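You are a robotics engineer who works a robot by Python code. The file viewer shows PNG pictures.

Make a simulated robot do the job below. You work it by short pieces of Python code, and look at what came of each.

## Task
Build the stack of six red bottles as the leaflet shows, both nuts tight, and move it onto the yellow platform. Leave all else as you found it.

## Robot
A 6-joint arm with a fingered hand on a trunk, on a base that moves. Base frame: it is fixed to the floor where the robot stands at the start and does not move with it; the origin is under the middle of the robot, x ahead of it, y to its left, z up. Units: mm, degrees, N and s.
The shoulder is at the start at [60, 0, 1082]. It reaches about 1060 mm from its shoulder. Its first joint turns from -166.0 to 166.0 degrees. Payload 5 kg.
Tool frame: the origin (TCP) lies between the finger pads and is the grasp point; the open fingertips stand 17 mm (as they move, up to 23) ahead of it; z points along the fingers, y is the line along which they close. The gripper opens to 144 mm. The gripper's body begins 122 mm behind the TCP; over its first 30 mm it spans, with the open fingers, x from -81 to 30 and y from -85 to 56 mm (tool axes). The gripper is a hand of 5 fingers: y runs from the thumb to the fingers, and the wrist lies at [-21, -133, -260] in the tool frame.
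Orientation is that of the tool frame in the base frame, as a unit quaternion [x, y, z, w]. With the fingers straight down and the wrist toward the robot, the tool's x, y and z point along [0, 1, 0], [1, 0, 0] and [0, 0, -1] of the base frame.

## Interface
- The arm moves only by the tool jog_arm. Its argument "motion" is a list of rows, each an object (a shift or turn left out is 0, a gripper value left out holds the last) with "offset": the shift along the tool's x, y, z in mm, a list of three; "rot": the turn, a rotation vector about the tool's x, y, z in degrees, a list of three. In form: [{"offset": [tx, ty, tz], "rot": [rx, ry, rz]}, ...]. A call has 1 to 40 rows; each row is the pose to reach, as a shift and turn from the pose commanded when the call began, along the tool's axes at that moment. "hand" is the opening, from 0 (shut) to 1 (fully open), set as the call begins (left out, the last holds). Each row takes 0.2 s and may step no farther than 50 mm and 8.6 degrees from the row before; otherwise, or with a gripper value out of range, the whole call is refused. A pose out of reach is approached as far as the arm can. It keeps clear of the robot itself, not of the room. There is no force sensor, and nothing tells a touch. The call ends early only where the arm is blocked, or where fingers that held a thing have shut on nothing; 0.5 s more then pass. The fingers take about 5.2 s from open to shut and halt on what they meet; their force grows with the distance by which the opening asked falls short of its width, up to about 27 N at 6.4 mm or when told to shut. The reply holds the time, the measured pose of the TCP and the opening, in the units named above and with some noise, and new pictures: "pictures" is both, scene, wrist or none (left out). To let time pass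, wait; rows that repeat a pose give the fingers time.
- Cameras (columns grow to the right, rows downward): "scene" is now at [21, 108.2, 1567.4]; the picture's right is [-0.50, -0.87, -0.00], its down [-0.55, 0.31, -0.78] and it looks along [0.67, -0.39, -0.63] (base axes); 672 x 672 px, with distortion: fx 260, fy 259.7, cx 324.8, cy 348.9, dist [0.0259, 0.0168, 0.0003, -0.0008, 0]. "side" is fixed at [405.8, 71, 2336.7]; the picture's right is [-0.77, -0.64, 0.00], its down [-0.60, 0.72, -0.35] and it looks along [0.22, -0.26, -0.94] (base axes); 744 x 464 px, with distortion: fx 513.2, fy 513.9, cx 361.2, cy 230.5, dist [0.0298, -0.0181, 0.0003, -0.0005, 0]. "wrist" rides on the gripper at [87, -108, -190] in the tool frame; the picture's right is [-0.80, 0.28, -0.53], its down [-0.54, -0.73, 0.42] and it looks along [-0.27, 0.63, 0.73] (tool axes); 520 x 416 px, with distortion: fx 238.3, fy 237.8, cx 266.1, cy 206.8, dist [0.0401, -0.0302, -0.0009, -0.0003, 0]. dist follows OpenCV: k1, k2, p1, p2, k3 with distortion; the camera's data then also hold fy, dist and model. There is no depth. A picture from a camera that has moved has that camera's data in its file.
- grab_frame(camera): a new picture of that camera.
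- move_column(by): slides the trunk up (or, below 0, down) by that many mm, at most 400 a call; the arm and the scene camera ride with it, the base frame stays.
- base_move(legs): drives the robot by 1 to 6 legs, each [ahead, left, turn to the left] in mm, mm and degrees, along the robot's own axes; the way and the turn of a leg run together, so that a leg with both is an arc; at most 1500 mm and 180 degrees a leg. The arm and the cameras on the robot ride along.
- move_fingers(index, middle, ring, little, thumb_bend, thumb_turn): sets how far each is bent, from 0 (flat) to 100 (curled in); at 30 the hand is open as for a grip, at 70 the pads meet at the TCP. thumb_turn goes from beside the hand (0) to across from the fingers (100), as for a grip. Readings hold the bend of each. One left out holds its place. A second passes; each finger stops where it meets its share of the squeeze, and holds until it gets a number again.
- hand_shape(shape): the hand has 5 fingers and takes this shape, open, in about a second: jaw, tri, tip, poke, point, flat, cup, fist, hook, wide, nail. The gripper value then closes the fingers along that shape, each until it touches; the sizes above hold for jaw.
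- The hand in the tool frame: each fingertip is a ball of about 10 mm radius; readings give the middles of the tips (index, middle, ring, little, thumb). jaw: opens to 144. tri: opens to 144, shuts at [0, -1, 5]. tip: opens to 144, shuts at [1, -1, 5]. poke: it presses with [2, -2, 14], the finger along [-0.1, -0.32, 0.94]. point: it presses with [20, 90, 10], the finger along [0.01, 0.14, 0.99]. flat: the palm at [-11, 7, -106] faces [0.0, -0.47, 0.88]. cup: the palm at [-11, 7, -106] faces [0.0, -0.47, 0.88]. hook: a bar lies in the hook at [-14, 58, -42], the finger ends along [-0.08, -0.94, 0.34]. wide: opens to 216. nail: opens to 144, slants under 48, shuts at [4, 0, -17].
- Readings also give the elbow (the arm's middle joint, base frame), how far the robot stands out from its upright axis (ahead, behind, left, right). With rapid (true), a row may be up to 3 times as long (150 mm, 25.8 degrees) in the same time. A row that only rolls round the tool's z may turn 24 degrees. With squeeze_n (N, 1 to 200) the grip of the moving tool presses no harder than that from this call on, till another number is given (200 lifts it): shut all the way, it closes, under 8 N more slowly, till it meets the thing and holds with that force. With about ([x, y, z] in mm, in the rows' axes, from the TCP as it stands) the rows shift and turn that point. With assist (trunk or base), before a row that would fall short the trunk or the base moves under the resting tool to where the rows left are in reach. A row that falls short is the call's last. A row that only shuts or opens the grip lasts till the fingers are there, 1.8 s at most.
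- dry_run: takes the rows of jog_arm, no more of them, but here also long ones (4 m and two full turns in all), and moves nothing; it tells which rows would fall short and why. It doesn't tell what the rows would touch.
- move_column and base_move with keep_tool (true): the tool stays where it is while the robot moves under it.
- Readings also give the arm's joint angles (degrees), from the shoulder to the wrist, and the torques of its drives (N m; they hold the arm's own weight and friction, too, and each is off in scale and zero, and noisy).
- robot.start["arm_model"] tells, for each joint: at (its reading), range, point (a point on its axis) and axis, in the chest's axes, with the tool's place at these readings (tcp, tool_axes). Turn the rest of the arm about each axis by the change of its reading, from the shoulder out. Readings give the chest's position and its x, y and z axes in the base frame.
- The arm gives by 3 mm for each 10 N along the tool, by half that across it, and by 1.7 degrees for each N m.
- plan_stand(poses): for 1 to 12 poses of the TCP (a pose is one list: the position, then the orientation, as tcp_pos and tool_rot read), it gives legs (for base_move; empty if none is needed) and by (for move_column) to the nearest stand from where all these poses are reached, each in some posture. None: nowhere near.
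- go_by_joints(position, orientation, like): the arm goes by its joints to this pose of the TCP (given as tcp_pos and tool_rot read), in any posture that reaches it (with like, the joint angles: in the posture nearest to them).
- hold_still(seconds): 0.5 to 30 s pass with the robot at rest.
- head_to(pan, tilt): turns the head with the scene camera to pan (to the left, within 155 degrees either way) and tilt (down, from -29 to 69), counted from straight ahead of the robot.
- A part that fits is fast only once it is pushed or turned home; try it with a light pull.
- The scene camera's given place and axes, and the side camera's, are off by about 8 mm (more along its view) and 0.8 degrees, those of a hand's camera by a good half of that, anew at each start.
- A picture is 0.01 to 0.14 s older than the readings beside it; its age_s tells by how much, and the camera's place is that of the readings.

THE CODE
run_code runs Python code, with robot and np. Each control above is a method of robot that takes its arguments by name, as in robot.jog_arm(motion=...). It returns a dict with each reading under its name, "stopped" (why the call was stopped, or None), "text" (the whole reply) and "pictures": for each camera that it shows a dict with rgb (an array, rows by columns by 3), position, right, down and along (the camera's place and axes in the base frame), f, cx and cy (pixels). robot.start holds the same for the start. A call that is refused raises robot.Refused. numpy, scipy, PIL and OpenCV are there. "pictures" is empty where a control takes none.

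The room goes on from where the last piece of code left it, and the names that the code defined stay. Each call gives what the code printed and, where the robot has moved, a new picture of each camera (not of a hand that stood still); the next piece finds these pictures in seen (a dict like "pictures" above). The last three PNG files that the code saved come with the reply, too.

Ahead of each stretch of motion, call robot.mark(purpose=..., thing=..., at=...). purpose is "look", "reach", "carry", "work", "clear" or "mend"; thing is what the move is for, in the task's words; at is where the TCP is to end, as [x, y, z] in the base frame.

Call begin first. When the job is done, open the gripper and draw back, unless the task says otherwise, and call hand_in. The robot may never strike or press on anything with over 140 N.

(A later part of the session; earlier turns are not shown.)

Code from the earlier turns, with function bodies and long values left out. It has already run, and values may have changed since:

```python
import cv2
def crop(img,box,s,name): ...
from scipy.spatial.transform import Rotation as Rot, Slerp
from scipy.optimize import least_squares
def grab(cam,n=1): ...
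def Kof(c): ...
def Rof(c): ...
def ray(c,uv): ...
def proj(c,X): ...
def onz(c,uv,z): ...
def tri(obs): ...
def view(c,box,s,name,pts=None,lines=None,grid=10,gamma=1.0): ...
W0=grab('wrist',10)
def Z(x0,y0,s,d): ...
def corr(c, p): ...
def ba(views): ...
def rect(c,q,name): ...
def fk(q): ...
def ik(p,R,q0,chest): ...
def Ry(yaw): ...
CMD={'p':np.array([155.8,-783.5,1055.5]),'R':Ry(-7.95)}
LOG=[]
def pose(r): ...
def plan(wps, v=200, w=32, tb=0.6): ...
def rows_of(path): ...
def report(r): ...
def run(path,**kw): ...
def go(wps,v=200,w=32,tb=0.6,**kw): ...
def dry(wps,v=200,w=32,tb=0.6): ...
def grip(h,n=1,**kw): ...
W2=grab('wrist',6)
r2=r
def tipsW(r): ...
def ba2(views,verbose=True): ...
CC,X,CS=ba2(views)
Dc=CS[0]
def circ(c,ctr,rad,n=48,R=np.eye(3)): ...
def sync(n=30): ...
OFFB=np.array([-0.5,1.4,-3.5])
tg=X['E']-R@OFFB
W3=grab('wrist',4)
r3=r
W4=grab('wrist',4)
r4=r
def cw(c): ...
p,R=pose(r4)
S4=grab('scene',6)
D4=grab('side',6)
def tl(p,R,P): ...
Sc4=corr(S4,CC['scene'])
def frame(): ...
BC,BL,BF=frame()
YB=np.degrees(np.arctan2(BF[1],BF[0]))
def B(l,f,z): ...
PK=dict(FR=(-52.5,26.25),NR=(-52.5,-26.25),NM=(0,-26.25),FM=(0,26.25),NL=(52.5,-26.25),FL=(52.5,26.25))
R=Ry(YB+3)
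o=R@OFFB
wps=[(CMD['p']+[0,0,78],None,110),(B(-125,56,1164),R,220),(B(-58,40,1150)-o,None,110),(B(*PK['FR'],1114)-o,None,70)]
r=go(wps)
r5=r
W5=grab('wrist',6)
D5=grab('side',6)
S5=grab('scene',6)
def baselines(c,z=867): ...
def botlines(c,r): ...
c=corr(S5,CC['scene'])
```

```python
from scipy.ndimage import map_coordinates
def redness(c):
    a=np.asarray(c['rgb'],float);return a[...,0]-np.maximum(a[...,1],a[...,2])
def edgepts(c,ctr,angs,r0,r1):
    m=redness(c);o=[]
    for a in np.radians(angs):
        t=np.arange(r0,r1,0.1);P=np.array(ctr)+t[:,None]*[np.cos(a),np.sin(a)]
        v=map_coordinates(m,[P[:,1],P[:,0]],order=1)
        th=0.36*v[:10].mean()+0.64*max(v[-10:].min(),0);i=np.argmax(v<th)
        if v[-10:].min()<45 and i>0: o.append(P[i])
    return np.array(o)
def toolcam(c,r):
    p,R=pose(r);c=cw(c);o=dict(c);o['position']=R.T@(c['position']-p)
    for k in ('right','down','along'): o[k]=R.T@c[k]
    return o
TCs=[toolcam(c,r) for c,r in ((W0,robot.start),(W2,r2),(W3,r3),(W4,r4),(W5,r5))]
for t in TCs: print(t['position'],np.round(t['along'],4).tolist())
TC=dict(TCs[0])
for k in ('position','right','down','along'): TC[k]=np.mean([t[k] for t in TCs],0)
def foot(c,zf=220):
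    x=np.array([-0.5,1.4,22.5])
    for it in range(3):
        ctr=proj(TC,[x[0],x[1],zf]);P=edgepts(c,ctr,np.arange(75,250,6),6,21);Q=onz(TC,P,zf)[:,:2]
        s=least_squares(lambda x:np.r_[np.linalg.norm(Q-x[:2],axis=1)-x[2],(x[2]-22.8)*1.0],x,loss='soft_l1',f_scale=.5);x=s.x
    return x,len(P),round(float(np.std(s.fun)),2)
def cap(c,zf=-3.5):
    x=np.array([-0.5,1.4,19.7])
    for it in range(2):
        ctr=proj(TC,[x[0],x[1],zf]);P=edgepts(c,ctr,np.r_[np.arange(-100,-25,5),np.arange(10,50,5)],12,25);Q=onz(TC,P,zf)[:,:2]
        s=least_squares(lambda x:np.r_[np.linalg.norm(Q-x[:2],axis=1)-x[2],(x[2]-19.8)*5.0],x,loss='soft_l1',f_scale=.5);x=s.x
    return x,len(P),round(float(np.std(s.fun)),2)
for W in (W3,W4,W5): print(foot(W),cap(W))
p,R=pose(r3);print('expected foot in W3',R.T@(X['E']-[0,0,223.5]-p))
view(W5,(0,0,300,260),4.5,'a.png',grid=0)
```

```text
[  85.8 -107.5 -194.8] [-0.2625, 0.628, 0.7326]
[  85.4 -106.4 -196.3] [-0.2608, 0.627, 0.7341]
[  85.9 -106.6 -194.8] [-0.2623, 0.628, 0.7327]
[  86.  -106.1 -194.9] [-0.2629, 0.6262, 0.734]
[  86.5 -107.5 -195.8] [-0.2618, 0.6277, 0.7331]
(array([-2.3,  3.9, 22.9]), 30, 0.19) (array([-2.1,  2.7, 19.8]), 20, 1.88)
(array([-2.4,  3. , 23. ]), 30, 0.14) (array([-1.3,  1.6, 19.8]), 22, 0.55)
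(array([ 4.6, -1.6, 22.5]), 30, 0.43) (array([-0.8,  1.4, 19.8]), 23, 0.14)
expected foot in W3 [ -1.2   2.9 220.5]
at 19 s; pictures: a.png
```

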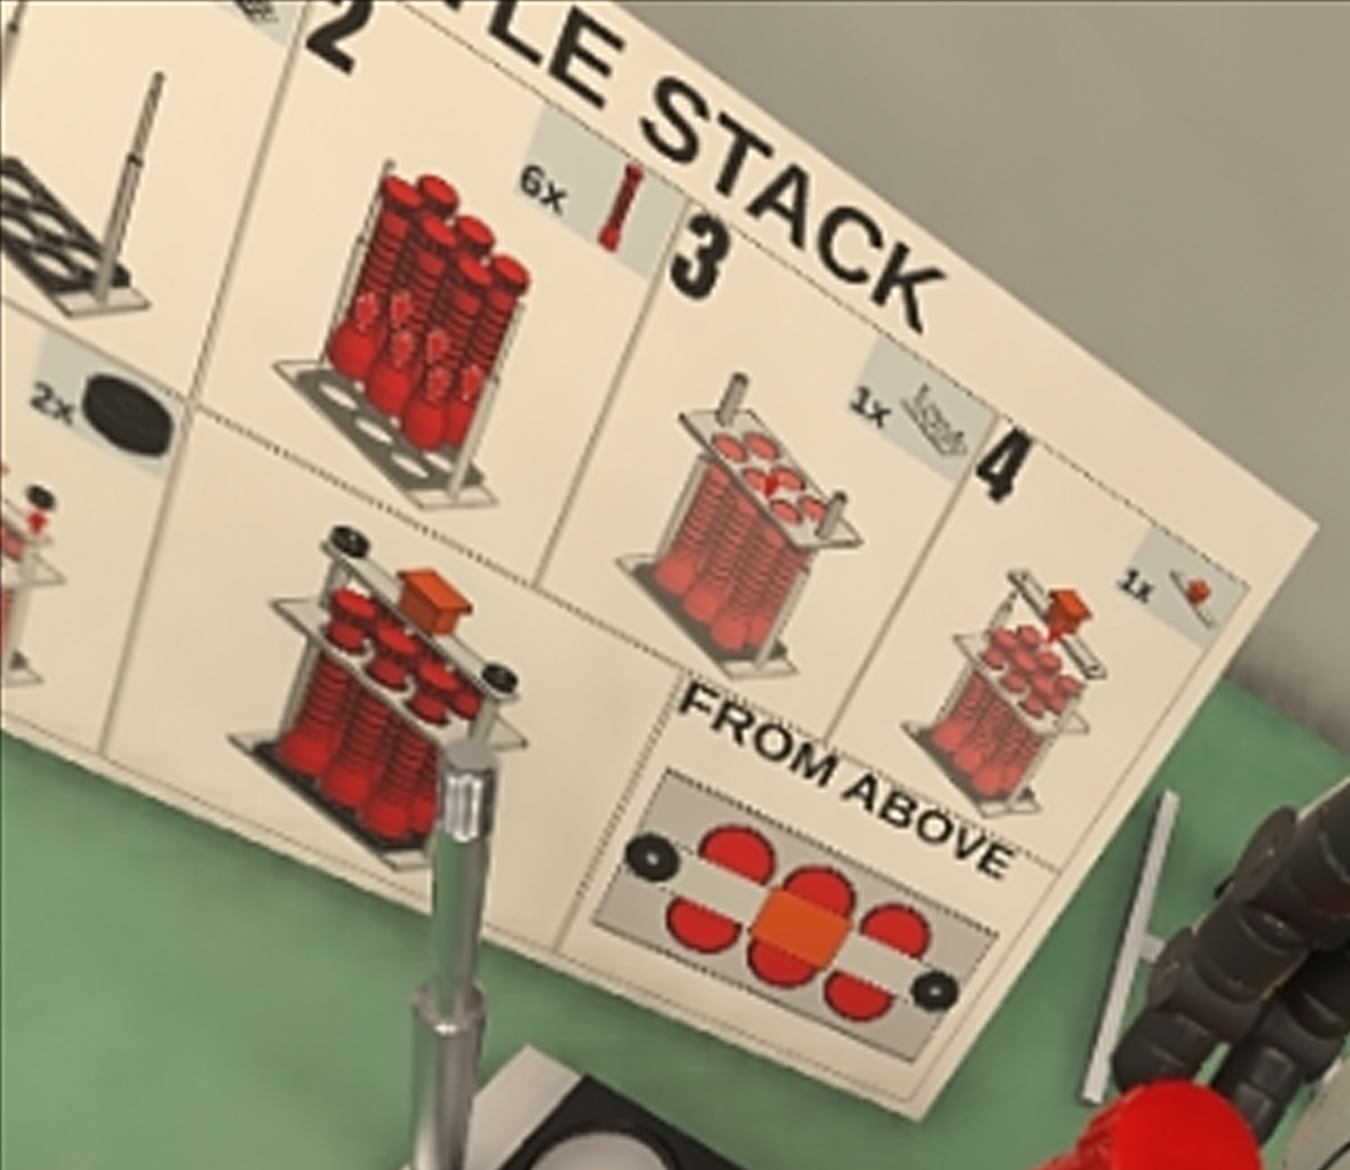

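```python
print(W3['position'],W4['position'],W3['along'].tolist(),W4['along'].tolist())
def campose(c):
    c=cw(c);R=Rof(c)@Rof(TC).T;return c['position']-R@TC['position'],R
def align(a,b):
    a=a/np.linalg.norm(a);v=np.cross(a,b);return Rot.from_rotvec(v/max(np.linalg.norm(v),1e-12)*np.arccos(np.clip(a@b,-1,1))).as_matrix()
def seat(W,r,key,ztop=1090.0):
    f=foot(W);c=cap(W);print('foot',f,'cap',c)
    ft=np.r_[f[0][:2]+[1.2,-1.1],220];cp=np.r_[c[0][:2] if c[2]<0.8 else [-0.8,1.4],-3.5]
    p,R=pose(r);p2,R2=campose(W);p=(p+p2)/2;R=Rot.from_matrix([R,R2]).mean().as_matrix()
    A=align(R@(ft-cp),np.array([0,0,-1.]));Rn=A@CMD['R']
    tg=B(*PK[key],ztop)-A@R@cp+(CMD['p']-p)*[1,1,0]
    print('tilt',np.degrees(Rot.from_matrix(A).as_rotvec()),'shift',tg-CMD['p'])
    return go([(tg+[0,0,20],Rn,20),(tg,None,30)],w=6,tb=0.4)
r=seat(W5,r5,'FR');r6=r
W6=grab('wrist',4);S6=grab('scene',4)
print(foot(W6),cap(W6),campose(W6)[0],campose(W5)[0])
view(W6,(90,190,310,380),6,'a.png',lines=baselines(cw(W6)))
c=corr(S6,CC['scene']);view(S6,(190,300,330,440),7,'c.png',lines=baselines(c))
```

```text
[ 571.5 -569.  1275.3] [ 571.4 -568.9 1275.3] [0.452, -0.5051, -0.7351] [0.4522, -0.5054, -0.7349]
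foot (array([ 4.6, -1.6, 22.5]), 30, 0.43) cap (array([-0.8,  1.4, 19.8]), 23, 0.14)
tilt [-2.  -0.7  0. ] shift [  1.2   0.8 -27.5]
t 20.9 stopped None tcp [ 562.4  -53.9 1089.9] err [-0.4 -0.2  3.4] roterr [0.06, -0.02, 0.11] gap 28.3
  q [-53.3, 1.2, 0.0, 106.4, -59.3, 70.7, 58.5] tq [-0.49, -12.43, 0.03, -19.17, -1.76, -1.17, -0.05] chest [50.1, -338.1, 1083.1]
  tips [[12.6, 24.5, 6.3], [-13.3, 24.7, 6.2], [-35.8, -7.4, -93.0], [-52.1, -8.5, -99.6], [1.0, -26.9, 4.4]] bend [62.0, 62.0, 100.0, 100.0, 62.0, 100.0]
(array([ 3.5, -2.3, 22.8]), 30, 0.41) (array([-1.1,  1.7, 19.8]), 23, 0.15) [ 561.5  -53.4 1088.2] [ 560.3  -54.8 1114.8]
at 21 s; pictures: scene, wrist, side, a.png, c.png
```

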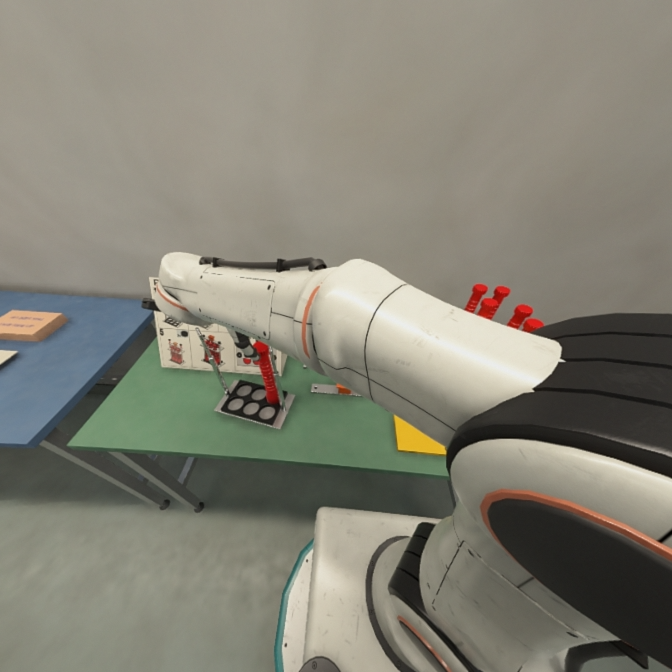

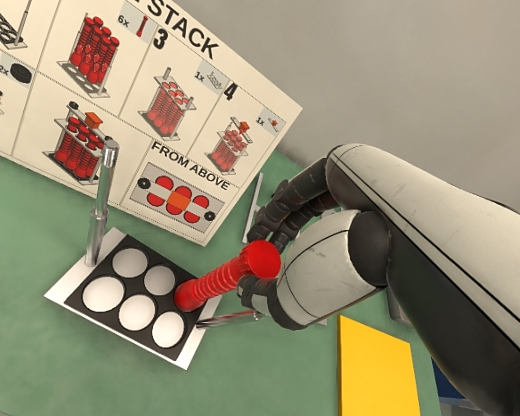

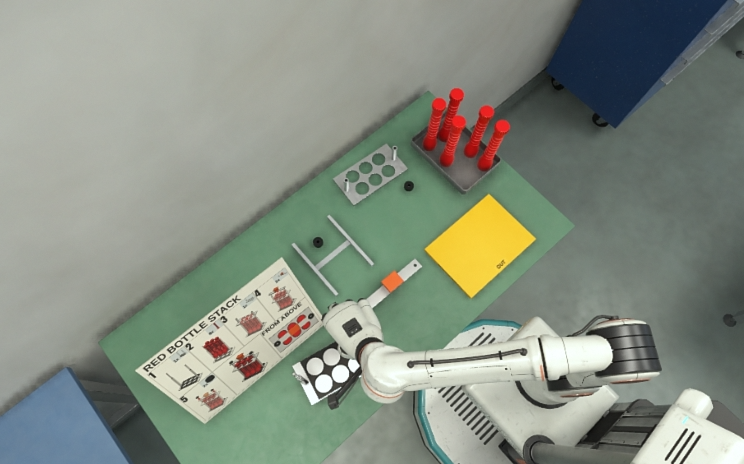

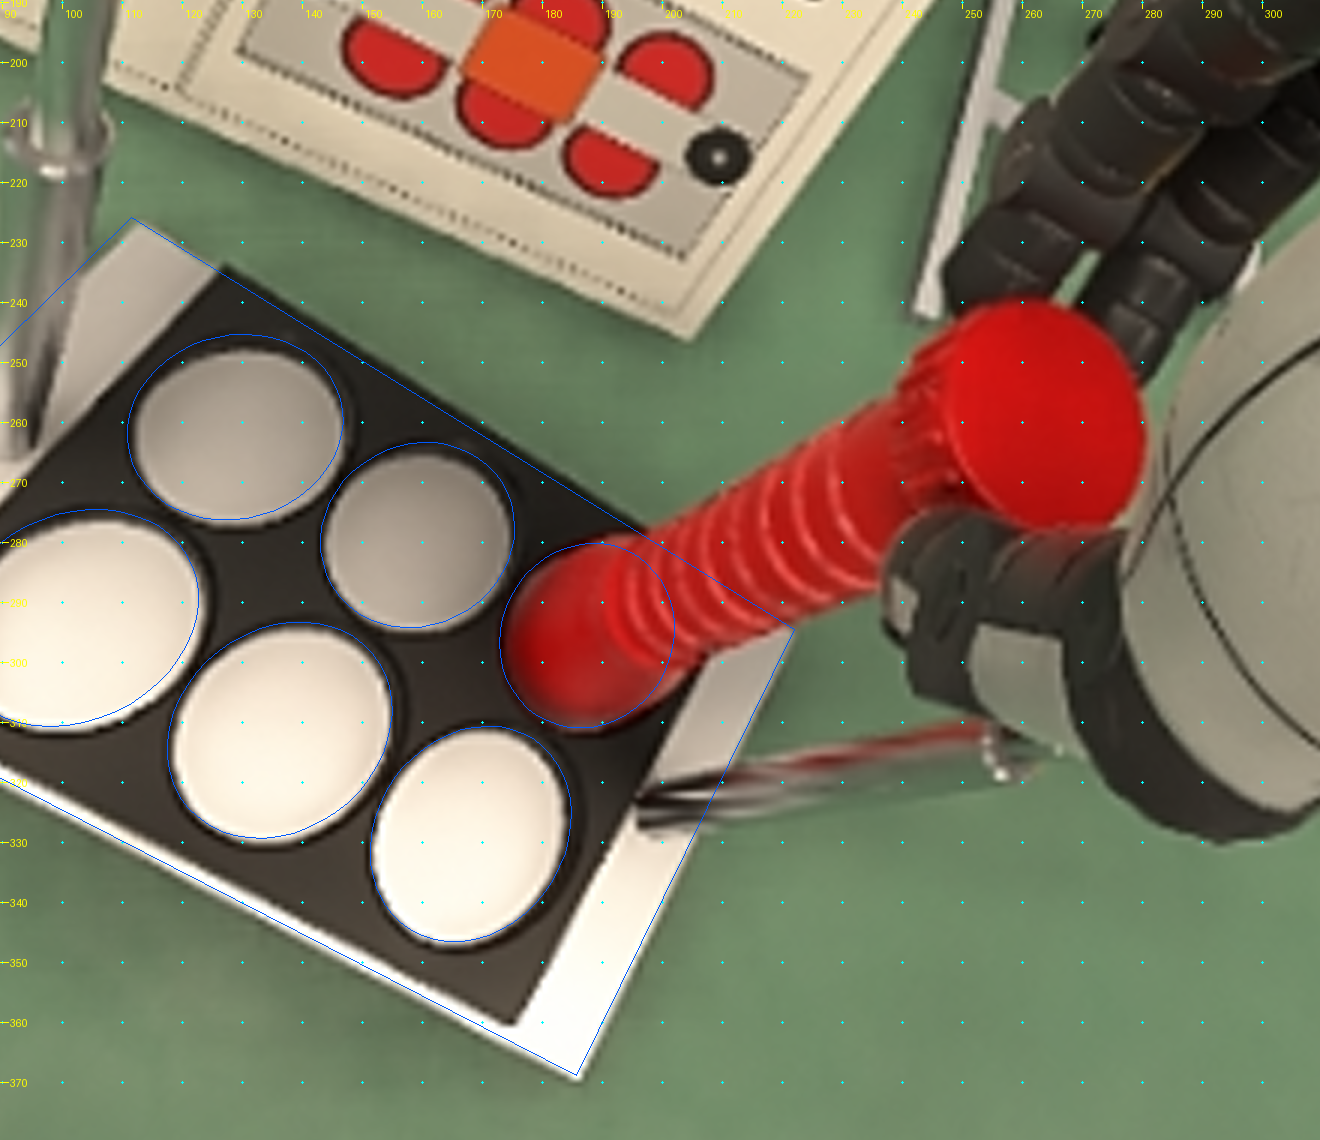

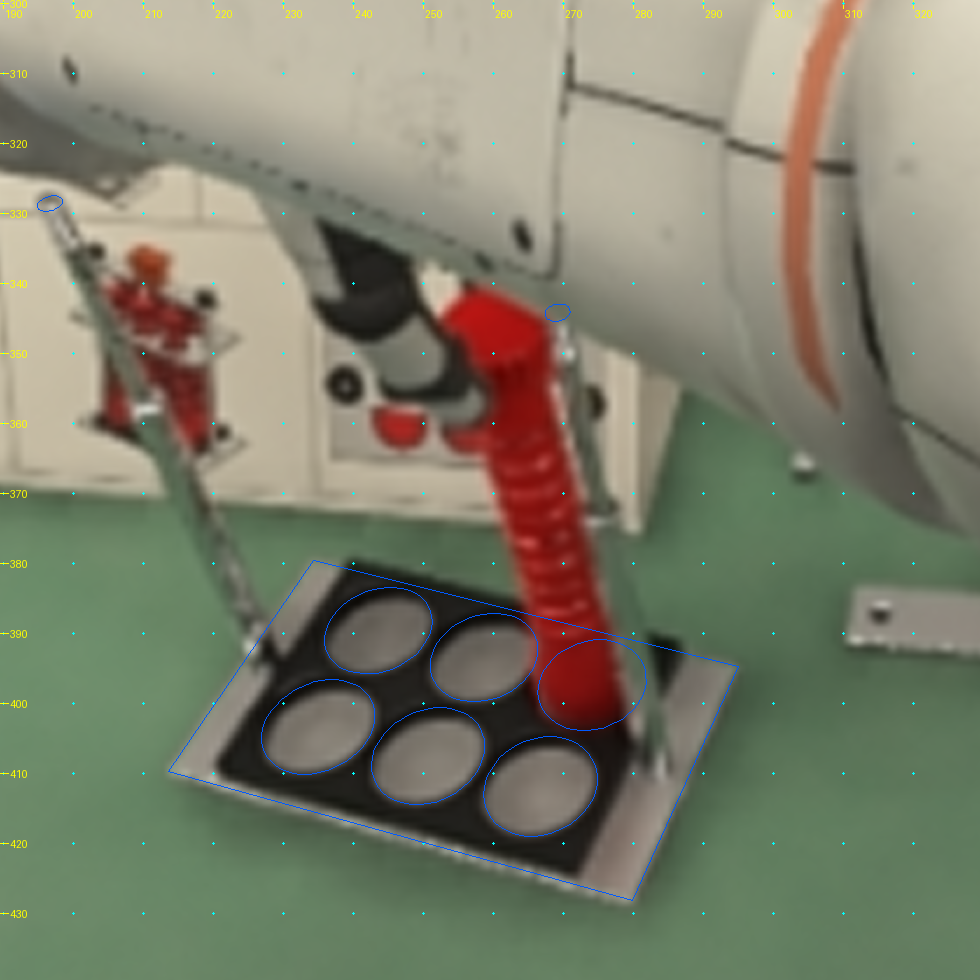

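```python
def fetch(key,yaw,name,prev):
    robot.mark(purpose='clear',thing=prev,at=list(CMD['p']+[0,0,85]))
    grip(0.37)
    R=Ry(yaw);tg=X[key]-R@OFFB
    wps=[(CMD['p']+[0,0,90],None,110),(tg+[0,0,70],R,230),(tg+[0,0,32],None,90)]
    dry(wps)
    robot.mark(purpose='reach',thing=name,at=list(tg))
    r=go(wps);W=grab('wrist',4);c=cw(W);L=[]
    for k in LEFT:
        e=X[k];L+=[circ(c,e,19.5),circ(c,[e[0],e[1],862],22)]
    view(W,(130,150,330,340),5,'a.png',lines=L)
    D=grab('side',4)
    view(D,(280,300,400,410),8,'b.png',lines=baselines(Dc)+[circ(Dc,B(*PK[k],1092),19.5) for k in DONE])
    return r,W
LEFT=list('ABCDF');DONE=['FR']
r7,W7=fetch('F',45,'second red bottle','first red bottle')
```

```text
t 22.6 stopped None tcp [ 561.3  -53.3 1087.9] err [-1.5  0.4  1.4] roterr [0.08, 0.14, 0.11] gap 51.5
  q [-53.3, 1.2, 0.0, 106.7, -59.3, 70.5, 58.8] tq [-0.13, -14.07, -0.15, -22.63, -2.2, -1.33, -0.09] chest [50.4, -338.0, 1083.0]
  tips [[11.3, 36.8, 6.1], [-11.9, 37.5, 6.1], [-34.7, -10.1, -78.8], [-51.1, -11.1, -89.0], [0.0, -37.8, 4.9]] bend [55.0, 55.0, 95.0, 97.0, 56.0, 100.0]
26 every row is in reach
fingertips at the last pose, as now bent (base frame): [[630.0, -743.0, 1112.0], [647.0, -760.0, 1112.0], [630.0, -810.0, 1197.0], [641.0, -823.0, 1207.0], [585.0, -805.0, 1113.0]]
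t 28.9 stopped None tcp [ 613.2 -778.6 1118.4] err [0.7 0.2 1. ] roterr [-0.04, -0.11, -0.03] gap 51.6
  q [43.9, 45.3, 0.0, 39.5, -4.5, 121.5, -134.2] tq [-0.67, -24.02, -0.29, -20.34, 2.23, 2.07, -0.07] chest [51.4, -340.7, 1082.5]
  tips [[11.3, 36.8, 6.1], [-11.9, 37.5, 6.1], [-34.8, -9.9, -77.4], [-51.6, -12.4, -87.4], [0.0, -37.8, 4.9]] bend [55.0, 55.0, 95.0, 96.0, 56.0, 100.0]
at 29 s; pictures: scene, wrist, side, a.png, b.png
```

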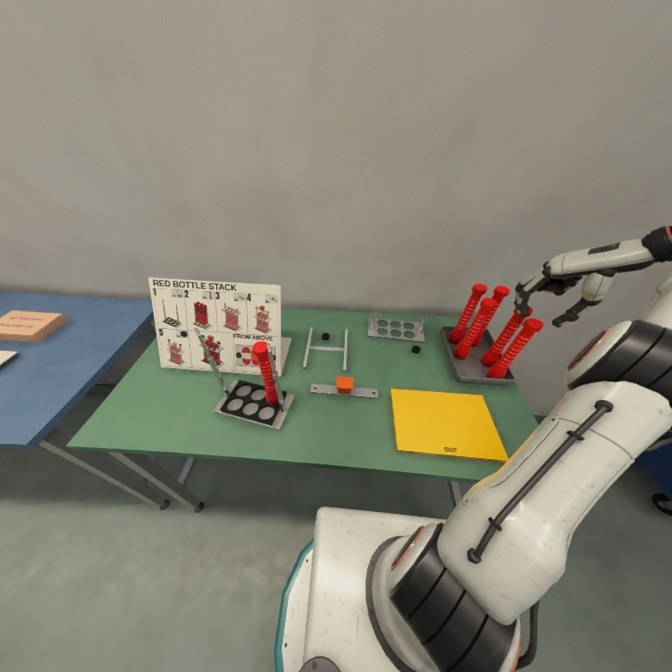

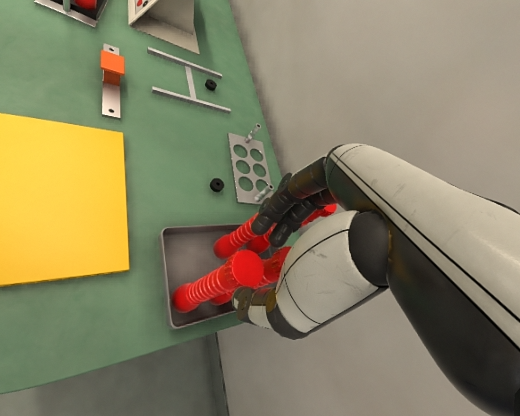

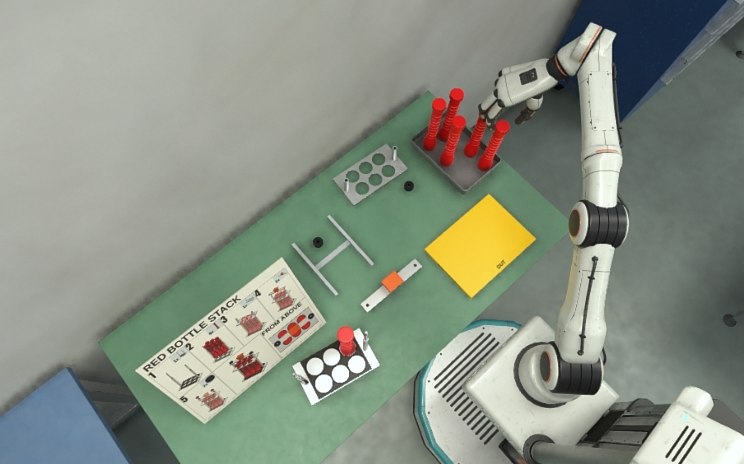

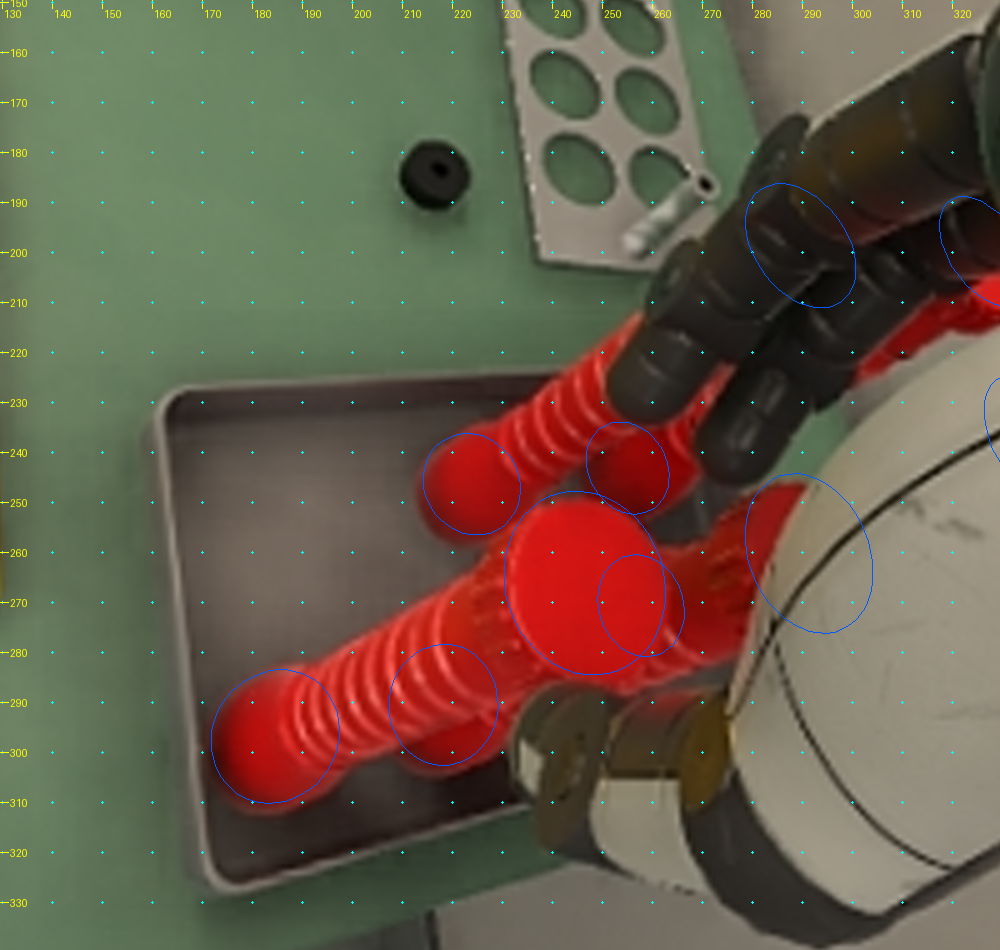

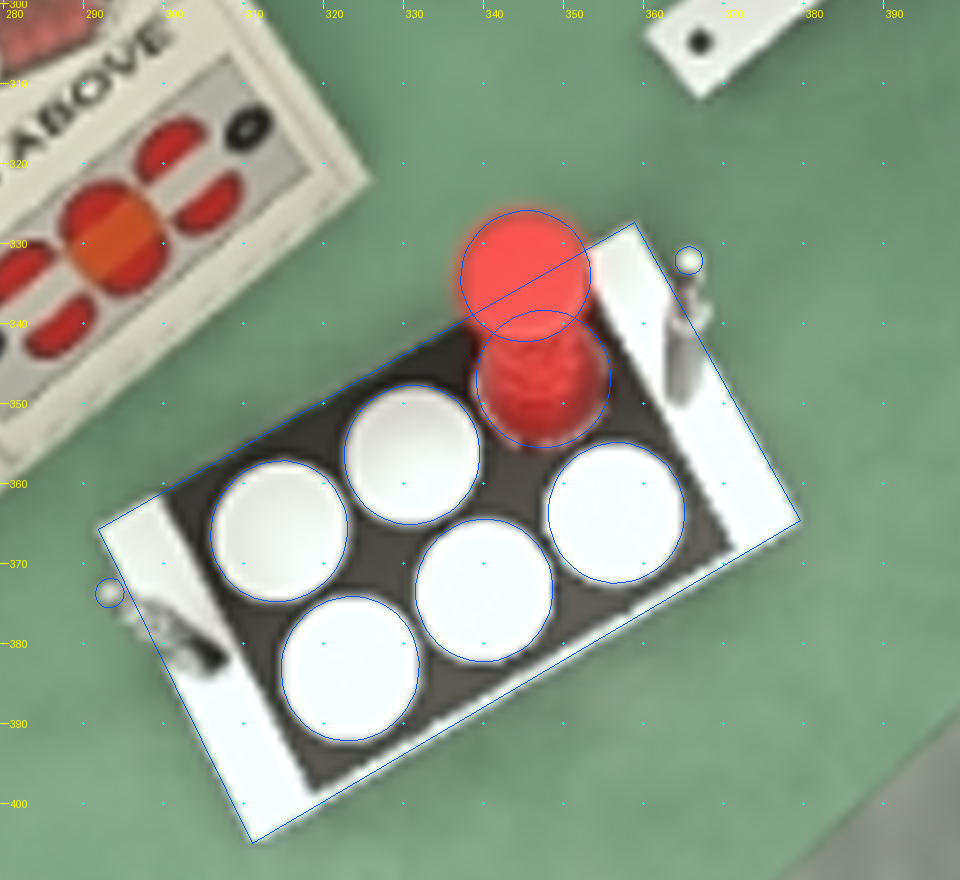

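```python
def mpose(W,r):
    p,R=pose(r);p2,R2=campose(W);return 0.35*p+0.65*p2,Rot.from_matrix([R,R2]).mean([.35,.65]).as_matrix()
def pick(W,r,key):
    p,R=mpose(W,r);z=p[2]-1089;c=cap(W,z);f=foot(W,z+223.5)
    pc=p+R@np.r_[c[0][:2],z];pf=p+R@np.r_[f[0][:2]+[1.1,-1],z+223.5]
    print('cap',c,pc,'foot',f,pf,'BA',X[key])
    e=(pc+pf+X[key])/3 if c[2]<0.8 else (pf+X[key])/2
    assert np.linalg.norm((e-X[key])[:2])<3
    e[2]=1089;tg=e-CMD['R']@OFFB+(CMD['p']-p)
    go([(tg,None)],v=60,tb=.4)
    r=grip(0.0,squeeze_n=16);assert 25<r['finger_gap']<32
    return r
def carry(key,yaw,via,name):
    R=Ry(yaw);o=R@OFFB;o[2]=0
    wps=[(CMD['p']+[0,0,76],None,110)]+[(B(*v[:3])-o,R,v[3]) for v in via]+[(B(*PK[key],1116)-o,R,70)]
    dry(wps)
    robot.mark(purpose='carry',thing=name,at=list(B(*PK[key],1088)))
    r=go(wps);W=grab('wrist',6);S=grab('scene',4)
    view(W,(90,190,310,380),5,'a.png',lines=baselines(cw(W))+botlines(cw(W),r))
    print(foot(W),cap(W))
    return r,W
pick(W7,r7,'F')
r8,W8=carry('NR',45,[(-130,-62,1162,220),(-58,-46,1150,110)],'second red bottle')
```

```text
cap (array([-11. ,  -1. ,  19.8]), 8, 1.71) [ 620.3 -787.8 1089. ] foot (array([-0.8,  1.9, 23.3]), 30, 0.39) [ 614.1 -779.   865.5] BA [ 613.8 -778.1 1088.9]
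t 30.2 stopped None tcp [ 610.9 -778.6 1084.6] err [-1.   0.1 -0.6] roterr [-0.11, 0.04, -0.03] gap 51.6
  q [44.0, 44.0, 0.0, 46.3, -1.3, 115.0, -133.9] tq [-0.14, -23.88, -0.27, -20.78, 2.4, 1.96, -0.09] chest [51.4, -340.9, 1082.5]
  tips [[11.3, 36.8, 6.1], [-11.9, 37.5, 6.1], [-34.8, -9.9, -77.4], [-51.6, -12.4, -87.4], [0.0, -37.8, 4.9]] bend [55.0, 55.0, 95.0, 96.0, 56.0, 100.0]
t 31.9 stopped None tcp [ 611.1 -778.6 1084.7] err [-0.8  0.1 -0.5] roterr [-0.04, -0.11, -0.03] gap 29.1
  q [44.0, 43.9, 0.0, 46.3, -1.3, 115.0, -133.9] tq [-0.44, -24.54, -0.4, -20.29, 2.32, 2.0, -0.12] chest [51.4, -340.9, 1082.5]
  tips [[11.7, 23.9, 5.1], [-12.7, 23.9, 5.6], [-35.3, -9.9, -85.1], [-51.0, -11.3, -94.3], [-0.3, -27.1, 4.0]] bend [62.0, 62.0, 98.0, 99.0, 61.0, 100.0]
29 every row is in reach
fingertips at the last pose, as now bent (base frame): [[519.0, -12.0, 1112.0], [537.0, -30.0, 1111.0], [529.0, -70.0, 1202.0], [539.0, -82.0, 1211.0], [492.0, -57.0, 1113.0]]
t 38.8 stopped None tcp [ 510.2  -37.  1116.6] err [-1.8  1.4  0.6] roterr [-0.15, -0.06, -0.03] gap 28.6
  q [-39.9, -10.9, 0.0, 114.6, -0.5, 47.2, -32.0] tq [0.24, -11.62, -0.39, -23.96, 0.57, -2.28, -0.14] chest [49.8, -339.1, 1082.5]
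  tips [[12.4, 22.1, 5.7], [-12.2, 23.0, 4.4], [-36.4, -6.2, -93.4], [-52.4, -8.5, -100.4], [0.1, -28.4, 4.6]] bend [63.0, 63.0, 100.0, 100.0, 61.0, 100.0]
(array([ 0.1,  0.2, 22.8]), 30, 0.17) (array([-2.1,  0.8, 19.8]), 21, 1.01)
at 39 s; pictures: scene, wrist, side, a.png
```

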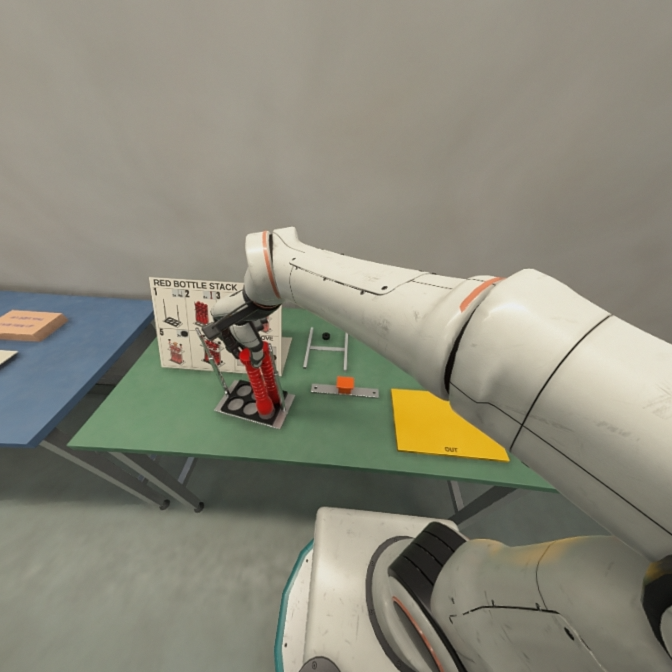

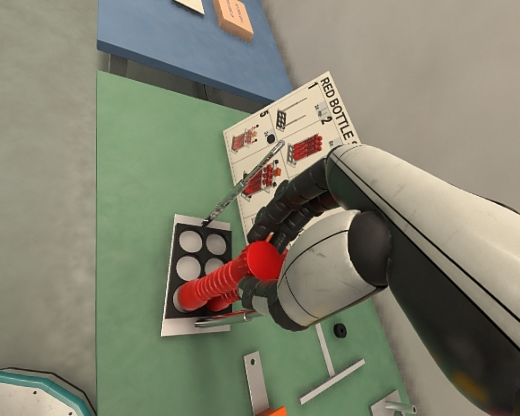

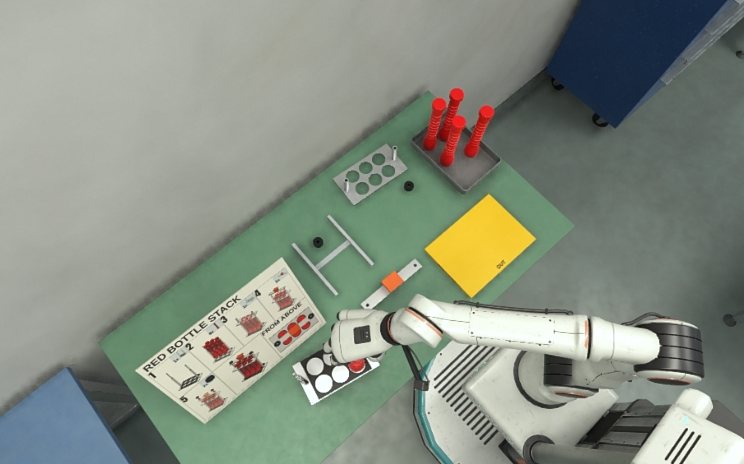

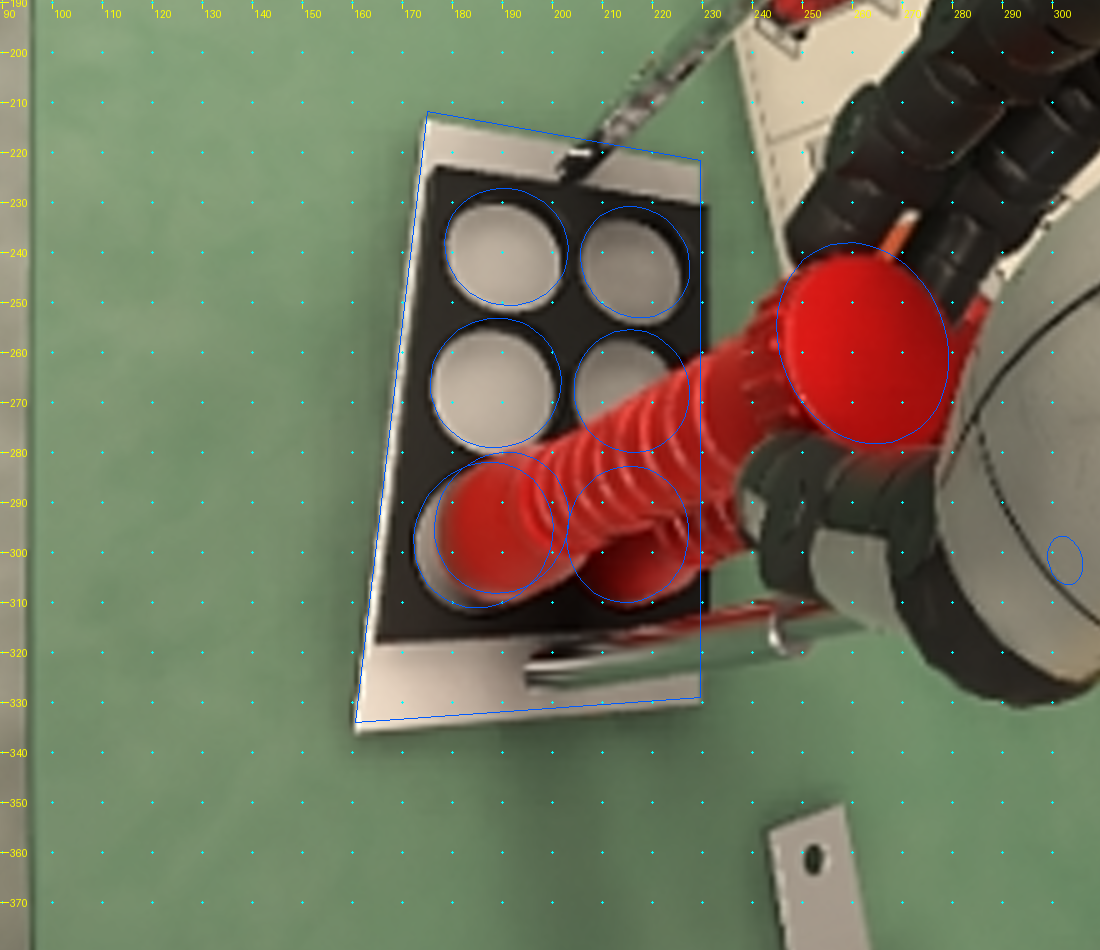

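```python
from scipy.ndimage import gaussian_filter
def gray(c): return np.asarray(c['rgb'],float)@[.3,.59,.11]
def findedges(img,c,P,N,sign,rng=3.0,minmag=8,mask=None):
    uv=proj(c,P);Tn=np.cross(N,[0,0,1.]) if N.ndim==2 else None
    t=proj(c,P+Tn*0.5)-uv;t/=np.linalg.norm(t,axis=1)[:,None];n=np.c_[t[:,1],-t[:,0]]
    n*=np.sign(np.sum(n*(proj(c,P+N*0.5)-uv),1))[:,None]
    s=np.arange(-rng-1,rng+1.01,0.1);Q=uv[:,None]+s[None,:,None]*n[:,None]
    v=np.mean([map_coordinates(img,[(Q+k*t[:,None])[...,1],(Q+k*t[:,None])[...,0]],order=3,mode='nearest') for k in (-.7,0,.7)],0)
    g=(v[:,14:]-v[:,:-14]);g=np.where(np.reshape(sign,(-1,1))==0,np.abs(g),g*np.reshape(sign,(-1,1)));i=g.argmax(1);mag=g.max(1)
    e=uv+s[7:-7][i][:,None]*n
    ok=(mag>minmag)&(i>0)&(i<g.shape[1]-1)&(e[:,0]>2)&(e[:,1]>2)&(e[:,0]<img.shape[1]-3)&(e[:,1]<img.shape[0]-3)
    if mask is not None: ok&=map_coordinates(mask.astype(float),[e[:,1],e[:,0]],order=0)<0.5
    return e,n,ok
DIM=np.array([80.,55.,23.7,52.5,10.])
def basemodel(cpos,d):
    hl,hf,rad,pit,h=d;P=[];N=[];S=[]
    for sl in (-1,1):
        for t in np.linspace(-.92,.92,16):
            for p,n in ((B(sl*hl,t*hf,857),sl*BL),(B(t*hl,sl*hf,857),sl*BF)):
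                far=n@(cpos-B(0,0,0)-n*(80 if abs(n@BL)>.5 else 55))<0
                if far: p[2]+=h
                P.append(p);N.append(n);S.append(1)
    for l,f in PK.values():
        for a in np.radians(np.arange(0,360,15)):
            n=np.cos(a)*BL+np.sin(a)*BF;v=(cpos-B(l,f,0))[:2];k=(n[:2]@v-23.7)/np.linalg.norm(v)
            if abs(k)<.3: continue
            P.append(B(l*pit/52.5,f*pit/52.5,857+(h if k>0 else 0))+rad*n);N.append(n);S.append(-1)
    return np.array(P),np.array(N),np.array(S)
def redmask(c,k=5): return cv2.dilate((redness(c)>45).astype(np.uint8),np.ones((k,k)))>0
HM=np.zeros((416,520),np.uint8);cv2.fillPoly(HM,[np.array([(230,275),(245,225),(285,165),(340,138),(520,200),(520,416),(440,416),(385,300),(300,340),(235,320)])],1)
def shiftc(c,x):
    o=dict(c);G=Rot.from_rotvec(np.radians(x[3:6])).as_matrix();o['position']=c['position']+x[:3]
    for k in ('right','down','along'): o[k]=G@c[k]
    return o
def fitbase(cs,freedim=False):
    global DIM
    x=np.zeros(6*len(cs)+5)
    for rng in (3,1.5):
        E=[]
        for j,c in enumerate(cs):
            P,N,S=basemodel(c['position'],DIM+x[-5:]);m=redmask(c)
            if c['rgb'].shape[0]==416: m=m|(HM>0)
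            E.append(findedges(gray(c),shiftc(c,x[6*j:]),P,N,S,rng,15,m))
        def f(x):
            o=[x[-5:]/(3 if freedim else .001)]
            for j,c in enumerate(cs):
                e,n,ok=E[j];P=basemodel(c['position'],DIM+x[-5:])[0]
                o+=[np.sum((proj(shiftc(c,x[6*j:]),P)-e)*n,1)[ok]/0.4,x[6*j:6*j+6]/[3,3,.7,.08,.08,.5]]
            return np.concatenate(o)
        s=least_squares(f,x,loss='soft_l1',x_scale='jac');x=s.x
    print('basefit n',[int(e[2].sum()) for e in E],'rms px',round(.4*np.sqrt(np.mean(s.fun**2)),2),np.round(x[:-5].reshape(-1,6),2).tolist())
    if freedim: DIM=DIM+x[-5:];print('DIM',DIM)
    return [shiftc(c,x[6*j:]) for j,c in enumerate(cs)]
cs=fitbase([cw(W5),cw(W6),cw(W8),Dc],True)
def tcp_of(c): R=Rof(c)@Rof(TC).T;return c['position']-R@TC['position'],R
for c,rr,W in zip(cs,(r5,r6,r8),(W5,W6,W8)): print(tcp_of(c)[0],rr['tcp_pos'],campose(W)[0])
view(W8,(140,200,300,350),7,'a.png',lines=baselines(cs[2])+[circ(TC,[-0.8,0,-3.5],19.7)],pts=None)
```

```text
basefit n [148, 154, 116, 182] rms px 0.14 [[0.51, 0.64, -0.79, 0.0, 0.0, 0.21], [0.35, 1.09, 0.49, -0.0, -0.02, 0.2], [0.79, 2.28, 0.78, 0.01, -0.01, -0.08], [-0.02, -0.47, -0.12, 0.0, 0.02, 0.11]]
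DIM [82.6 56.7 24.3 51.9 15. ]
[ 561.2  -53.8 1114. ] [560.7, -55.6, 1114.3] [ 560.3  -54.8 1114.8]
[ 562.3  -52.1 1088.7] [562.4, -53.9, 1089.9] [ 561.5  -53.4 1088.2]
[ 512.6  -35.9 1116.3] [510.2, -37.0, 1116.6] [ 511.7  -38.  1115.5]
at 39 s; pictures: a.png
```

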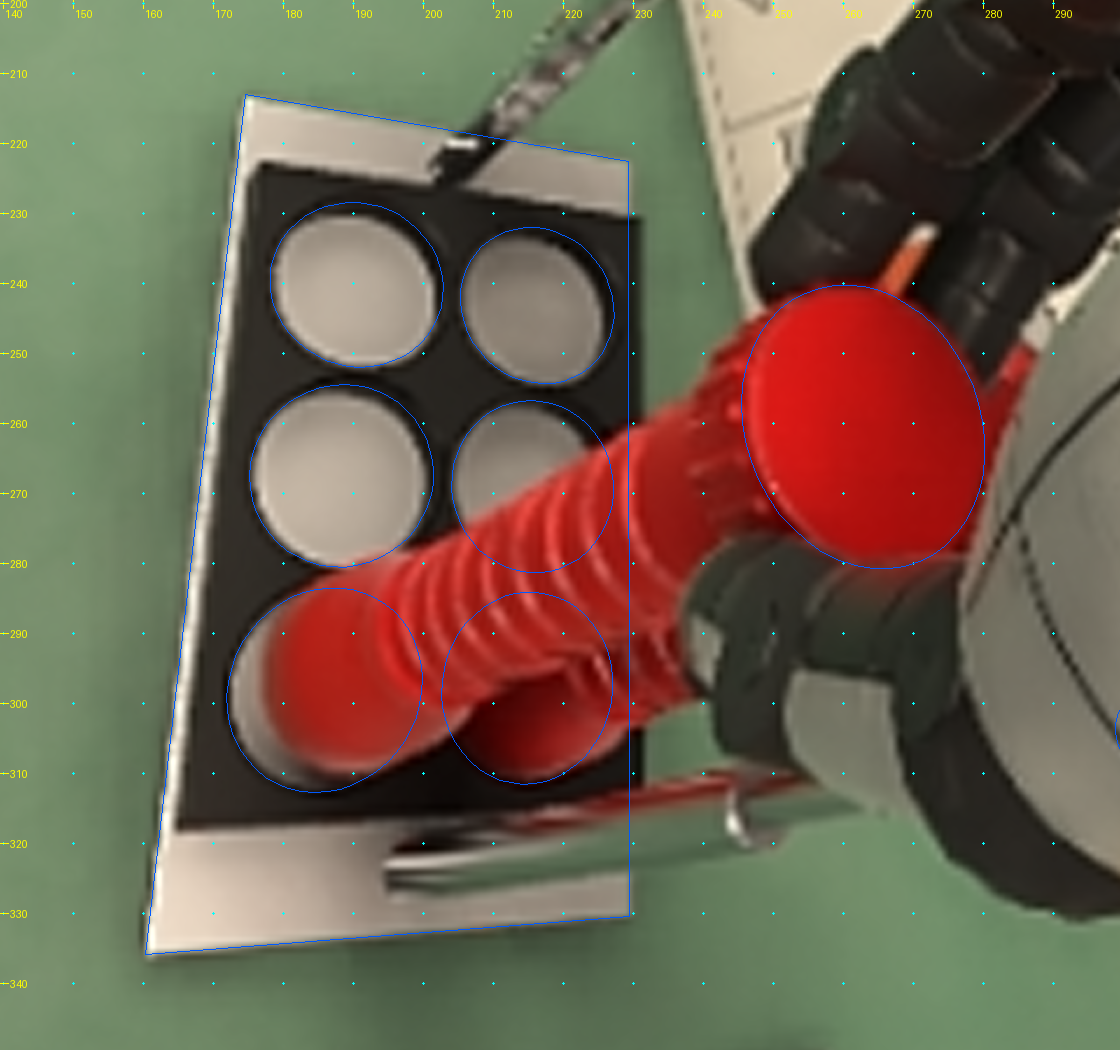

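```python
def seat(W,r,key,ztop=1091.3):
    f=foot(W);c=cap(W);t=np.array(r['fingertips']);cy=(t[:2,1].mean()-23.0+t[4,1]+28.4)/2
    ft=np.r_[f[0][:2]+[1.2,-1.1],220];cp=np.r_[c[0][:2] if c[2]<0.5 else [-0.8,cy],-3.5];print('foot',f,'cap',c,cy)
    p,R=tcp_of(fitbase([cw(W)])[0])
    A=align(R@(ft-cp),np.array([0,0,-1.]));Rn=A@CMD['R']
    tg=B(*(np.array(PK[key])*52/52.5),ztop)-A@R@cp+(CMD['p']-p)*[1,1,0]
    print('tilt',np.degrees(Rot.from_matrix(A).as_rotvec()),'shift',tg-CMD['p'])
    r=go([(tg+[0,0,22],Rn,20),(tg,None,30)],w=6,tb=0.4)
    W=grab('wrist',4);f=foot(W);p,R=tcp_of(fitbase([cw(W)])[0]);pf=p+R@np.r_[f[0][:2]+[1.2,-1.1],220]-BC;pc=p+R@cp-BC
    print('after: foot',f,'l,f foot',np.array([pf@BL,pf@BF]),'cap',np.array([pc@BL,pc@BF]),'z',p[2])
    view(W,(110,190,310,370),5,'c.png')
    return r
r9=seat(W8,r8,'NR')
```

```text
foot (array([ 0.1,  0.2, 22.8]), 30, 0.17) cap (array([-2.1,  0.8, 19.8]), 21, 1.01) -0.22499999999999964
basefit n [116] rms px 0.15 [[0.82, 2.25, 0.78, 0.02, -0.01, -0.08]]
tilt [ 0.  -0.3  0. ] shift [  0.8  -0.8 -28.2]
t 40.9 stopped None tcp [ 512.8  -38.9 1089.2] err [-0.1  0.3  1.4] roterr [-0.17, 0.26, -0.03] gap 28.6
  q [-39.7, -10.0, 0.0, 117.7, 2.1, 42.7, -32.4] tq [-0.43, -10.74, -0.29, -23.45, 0.39, -1.97, -0.08] chest [49.7, -339.0, 1082.5]
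  tips [[12.4, 22.1, 5.7], [-12.2, 23.0, 4.4], [-36.4, -6.2, -93.4], [-52.4, -8.5, -100.4], [0.1, -28.4, 4.6]] bend [63.0, 63.0, 100.0, 100.0, 61.0, 100.0]
basefit n [112] rms px 0.17 [[2.85, 1.83, 0.13, -0.01, 0.02, 0.09]]
after: foot (array([ 0.1,  1.6, 23.2]), 30, 0.22) l,f foot [-51.4 -26.2] cap [-52.5 -25.6] z 1088.7125478806693
at 41 s; pictures: scene, wrist, side, c.png
```

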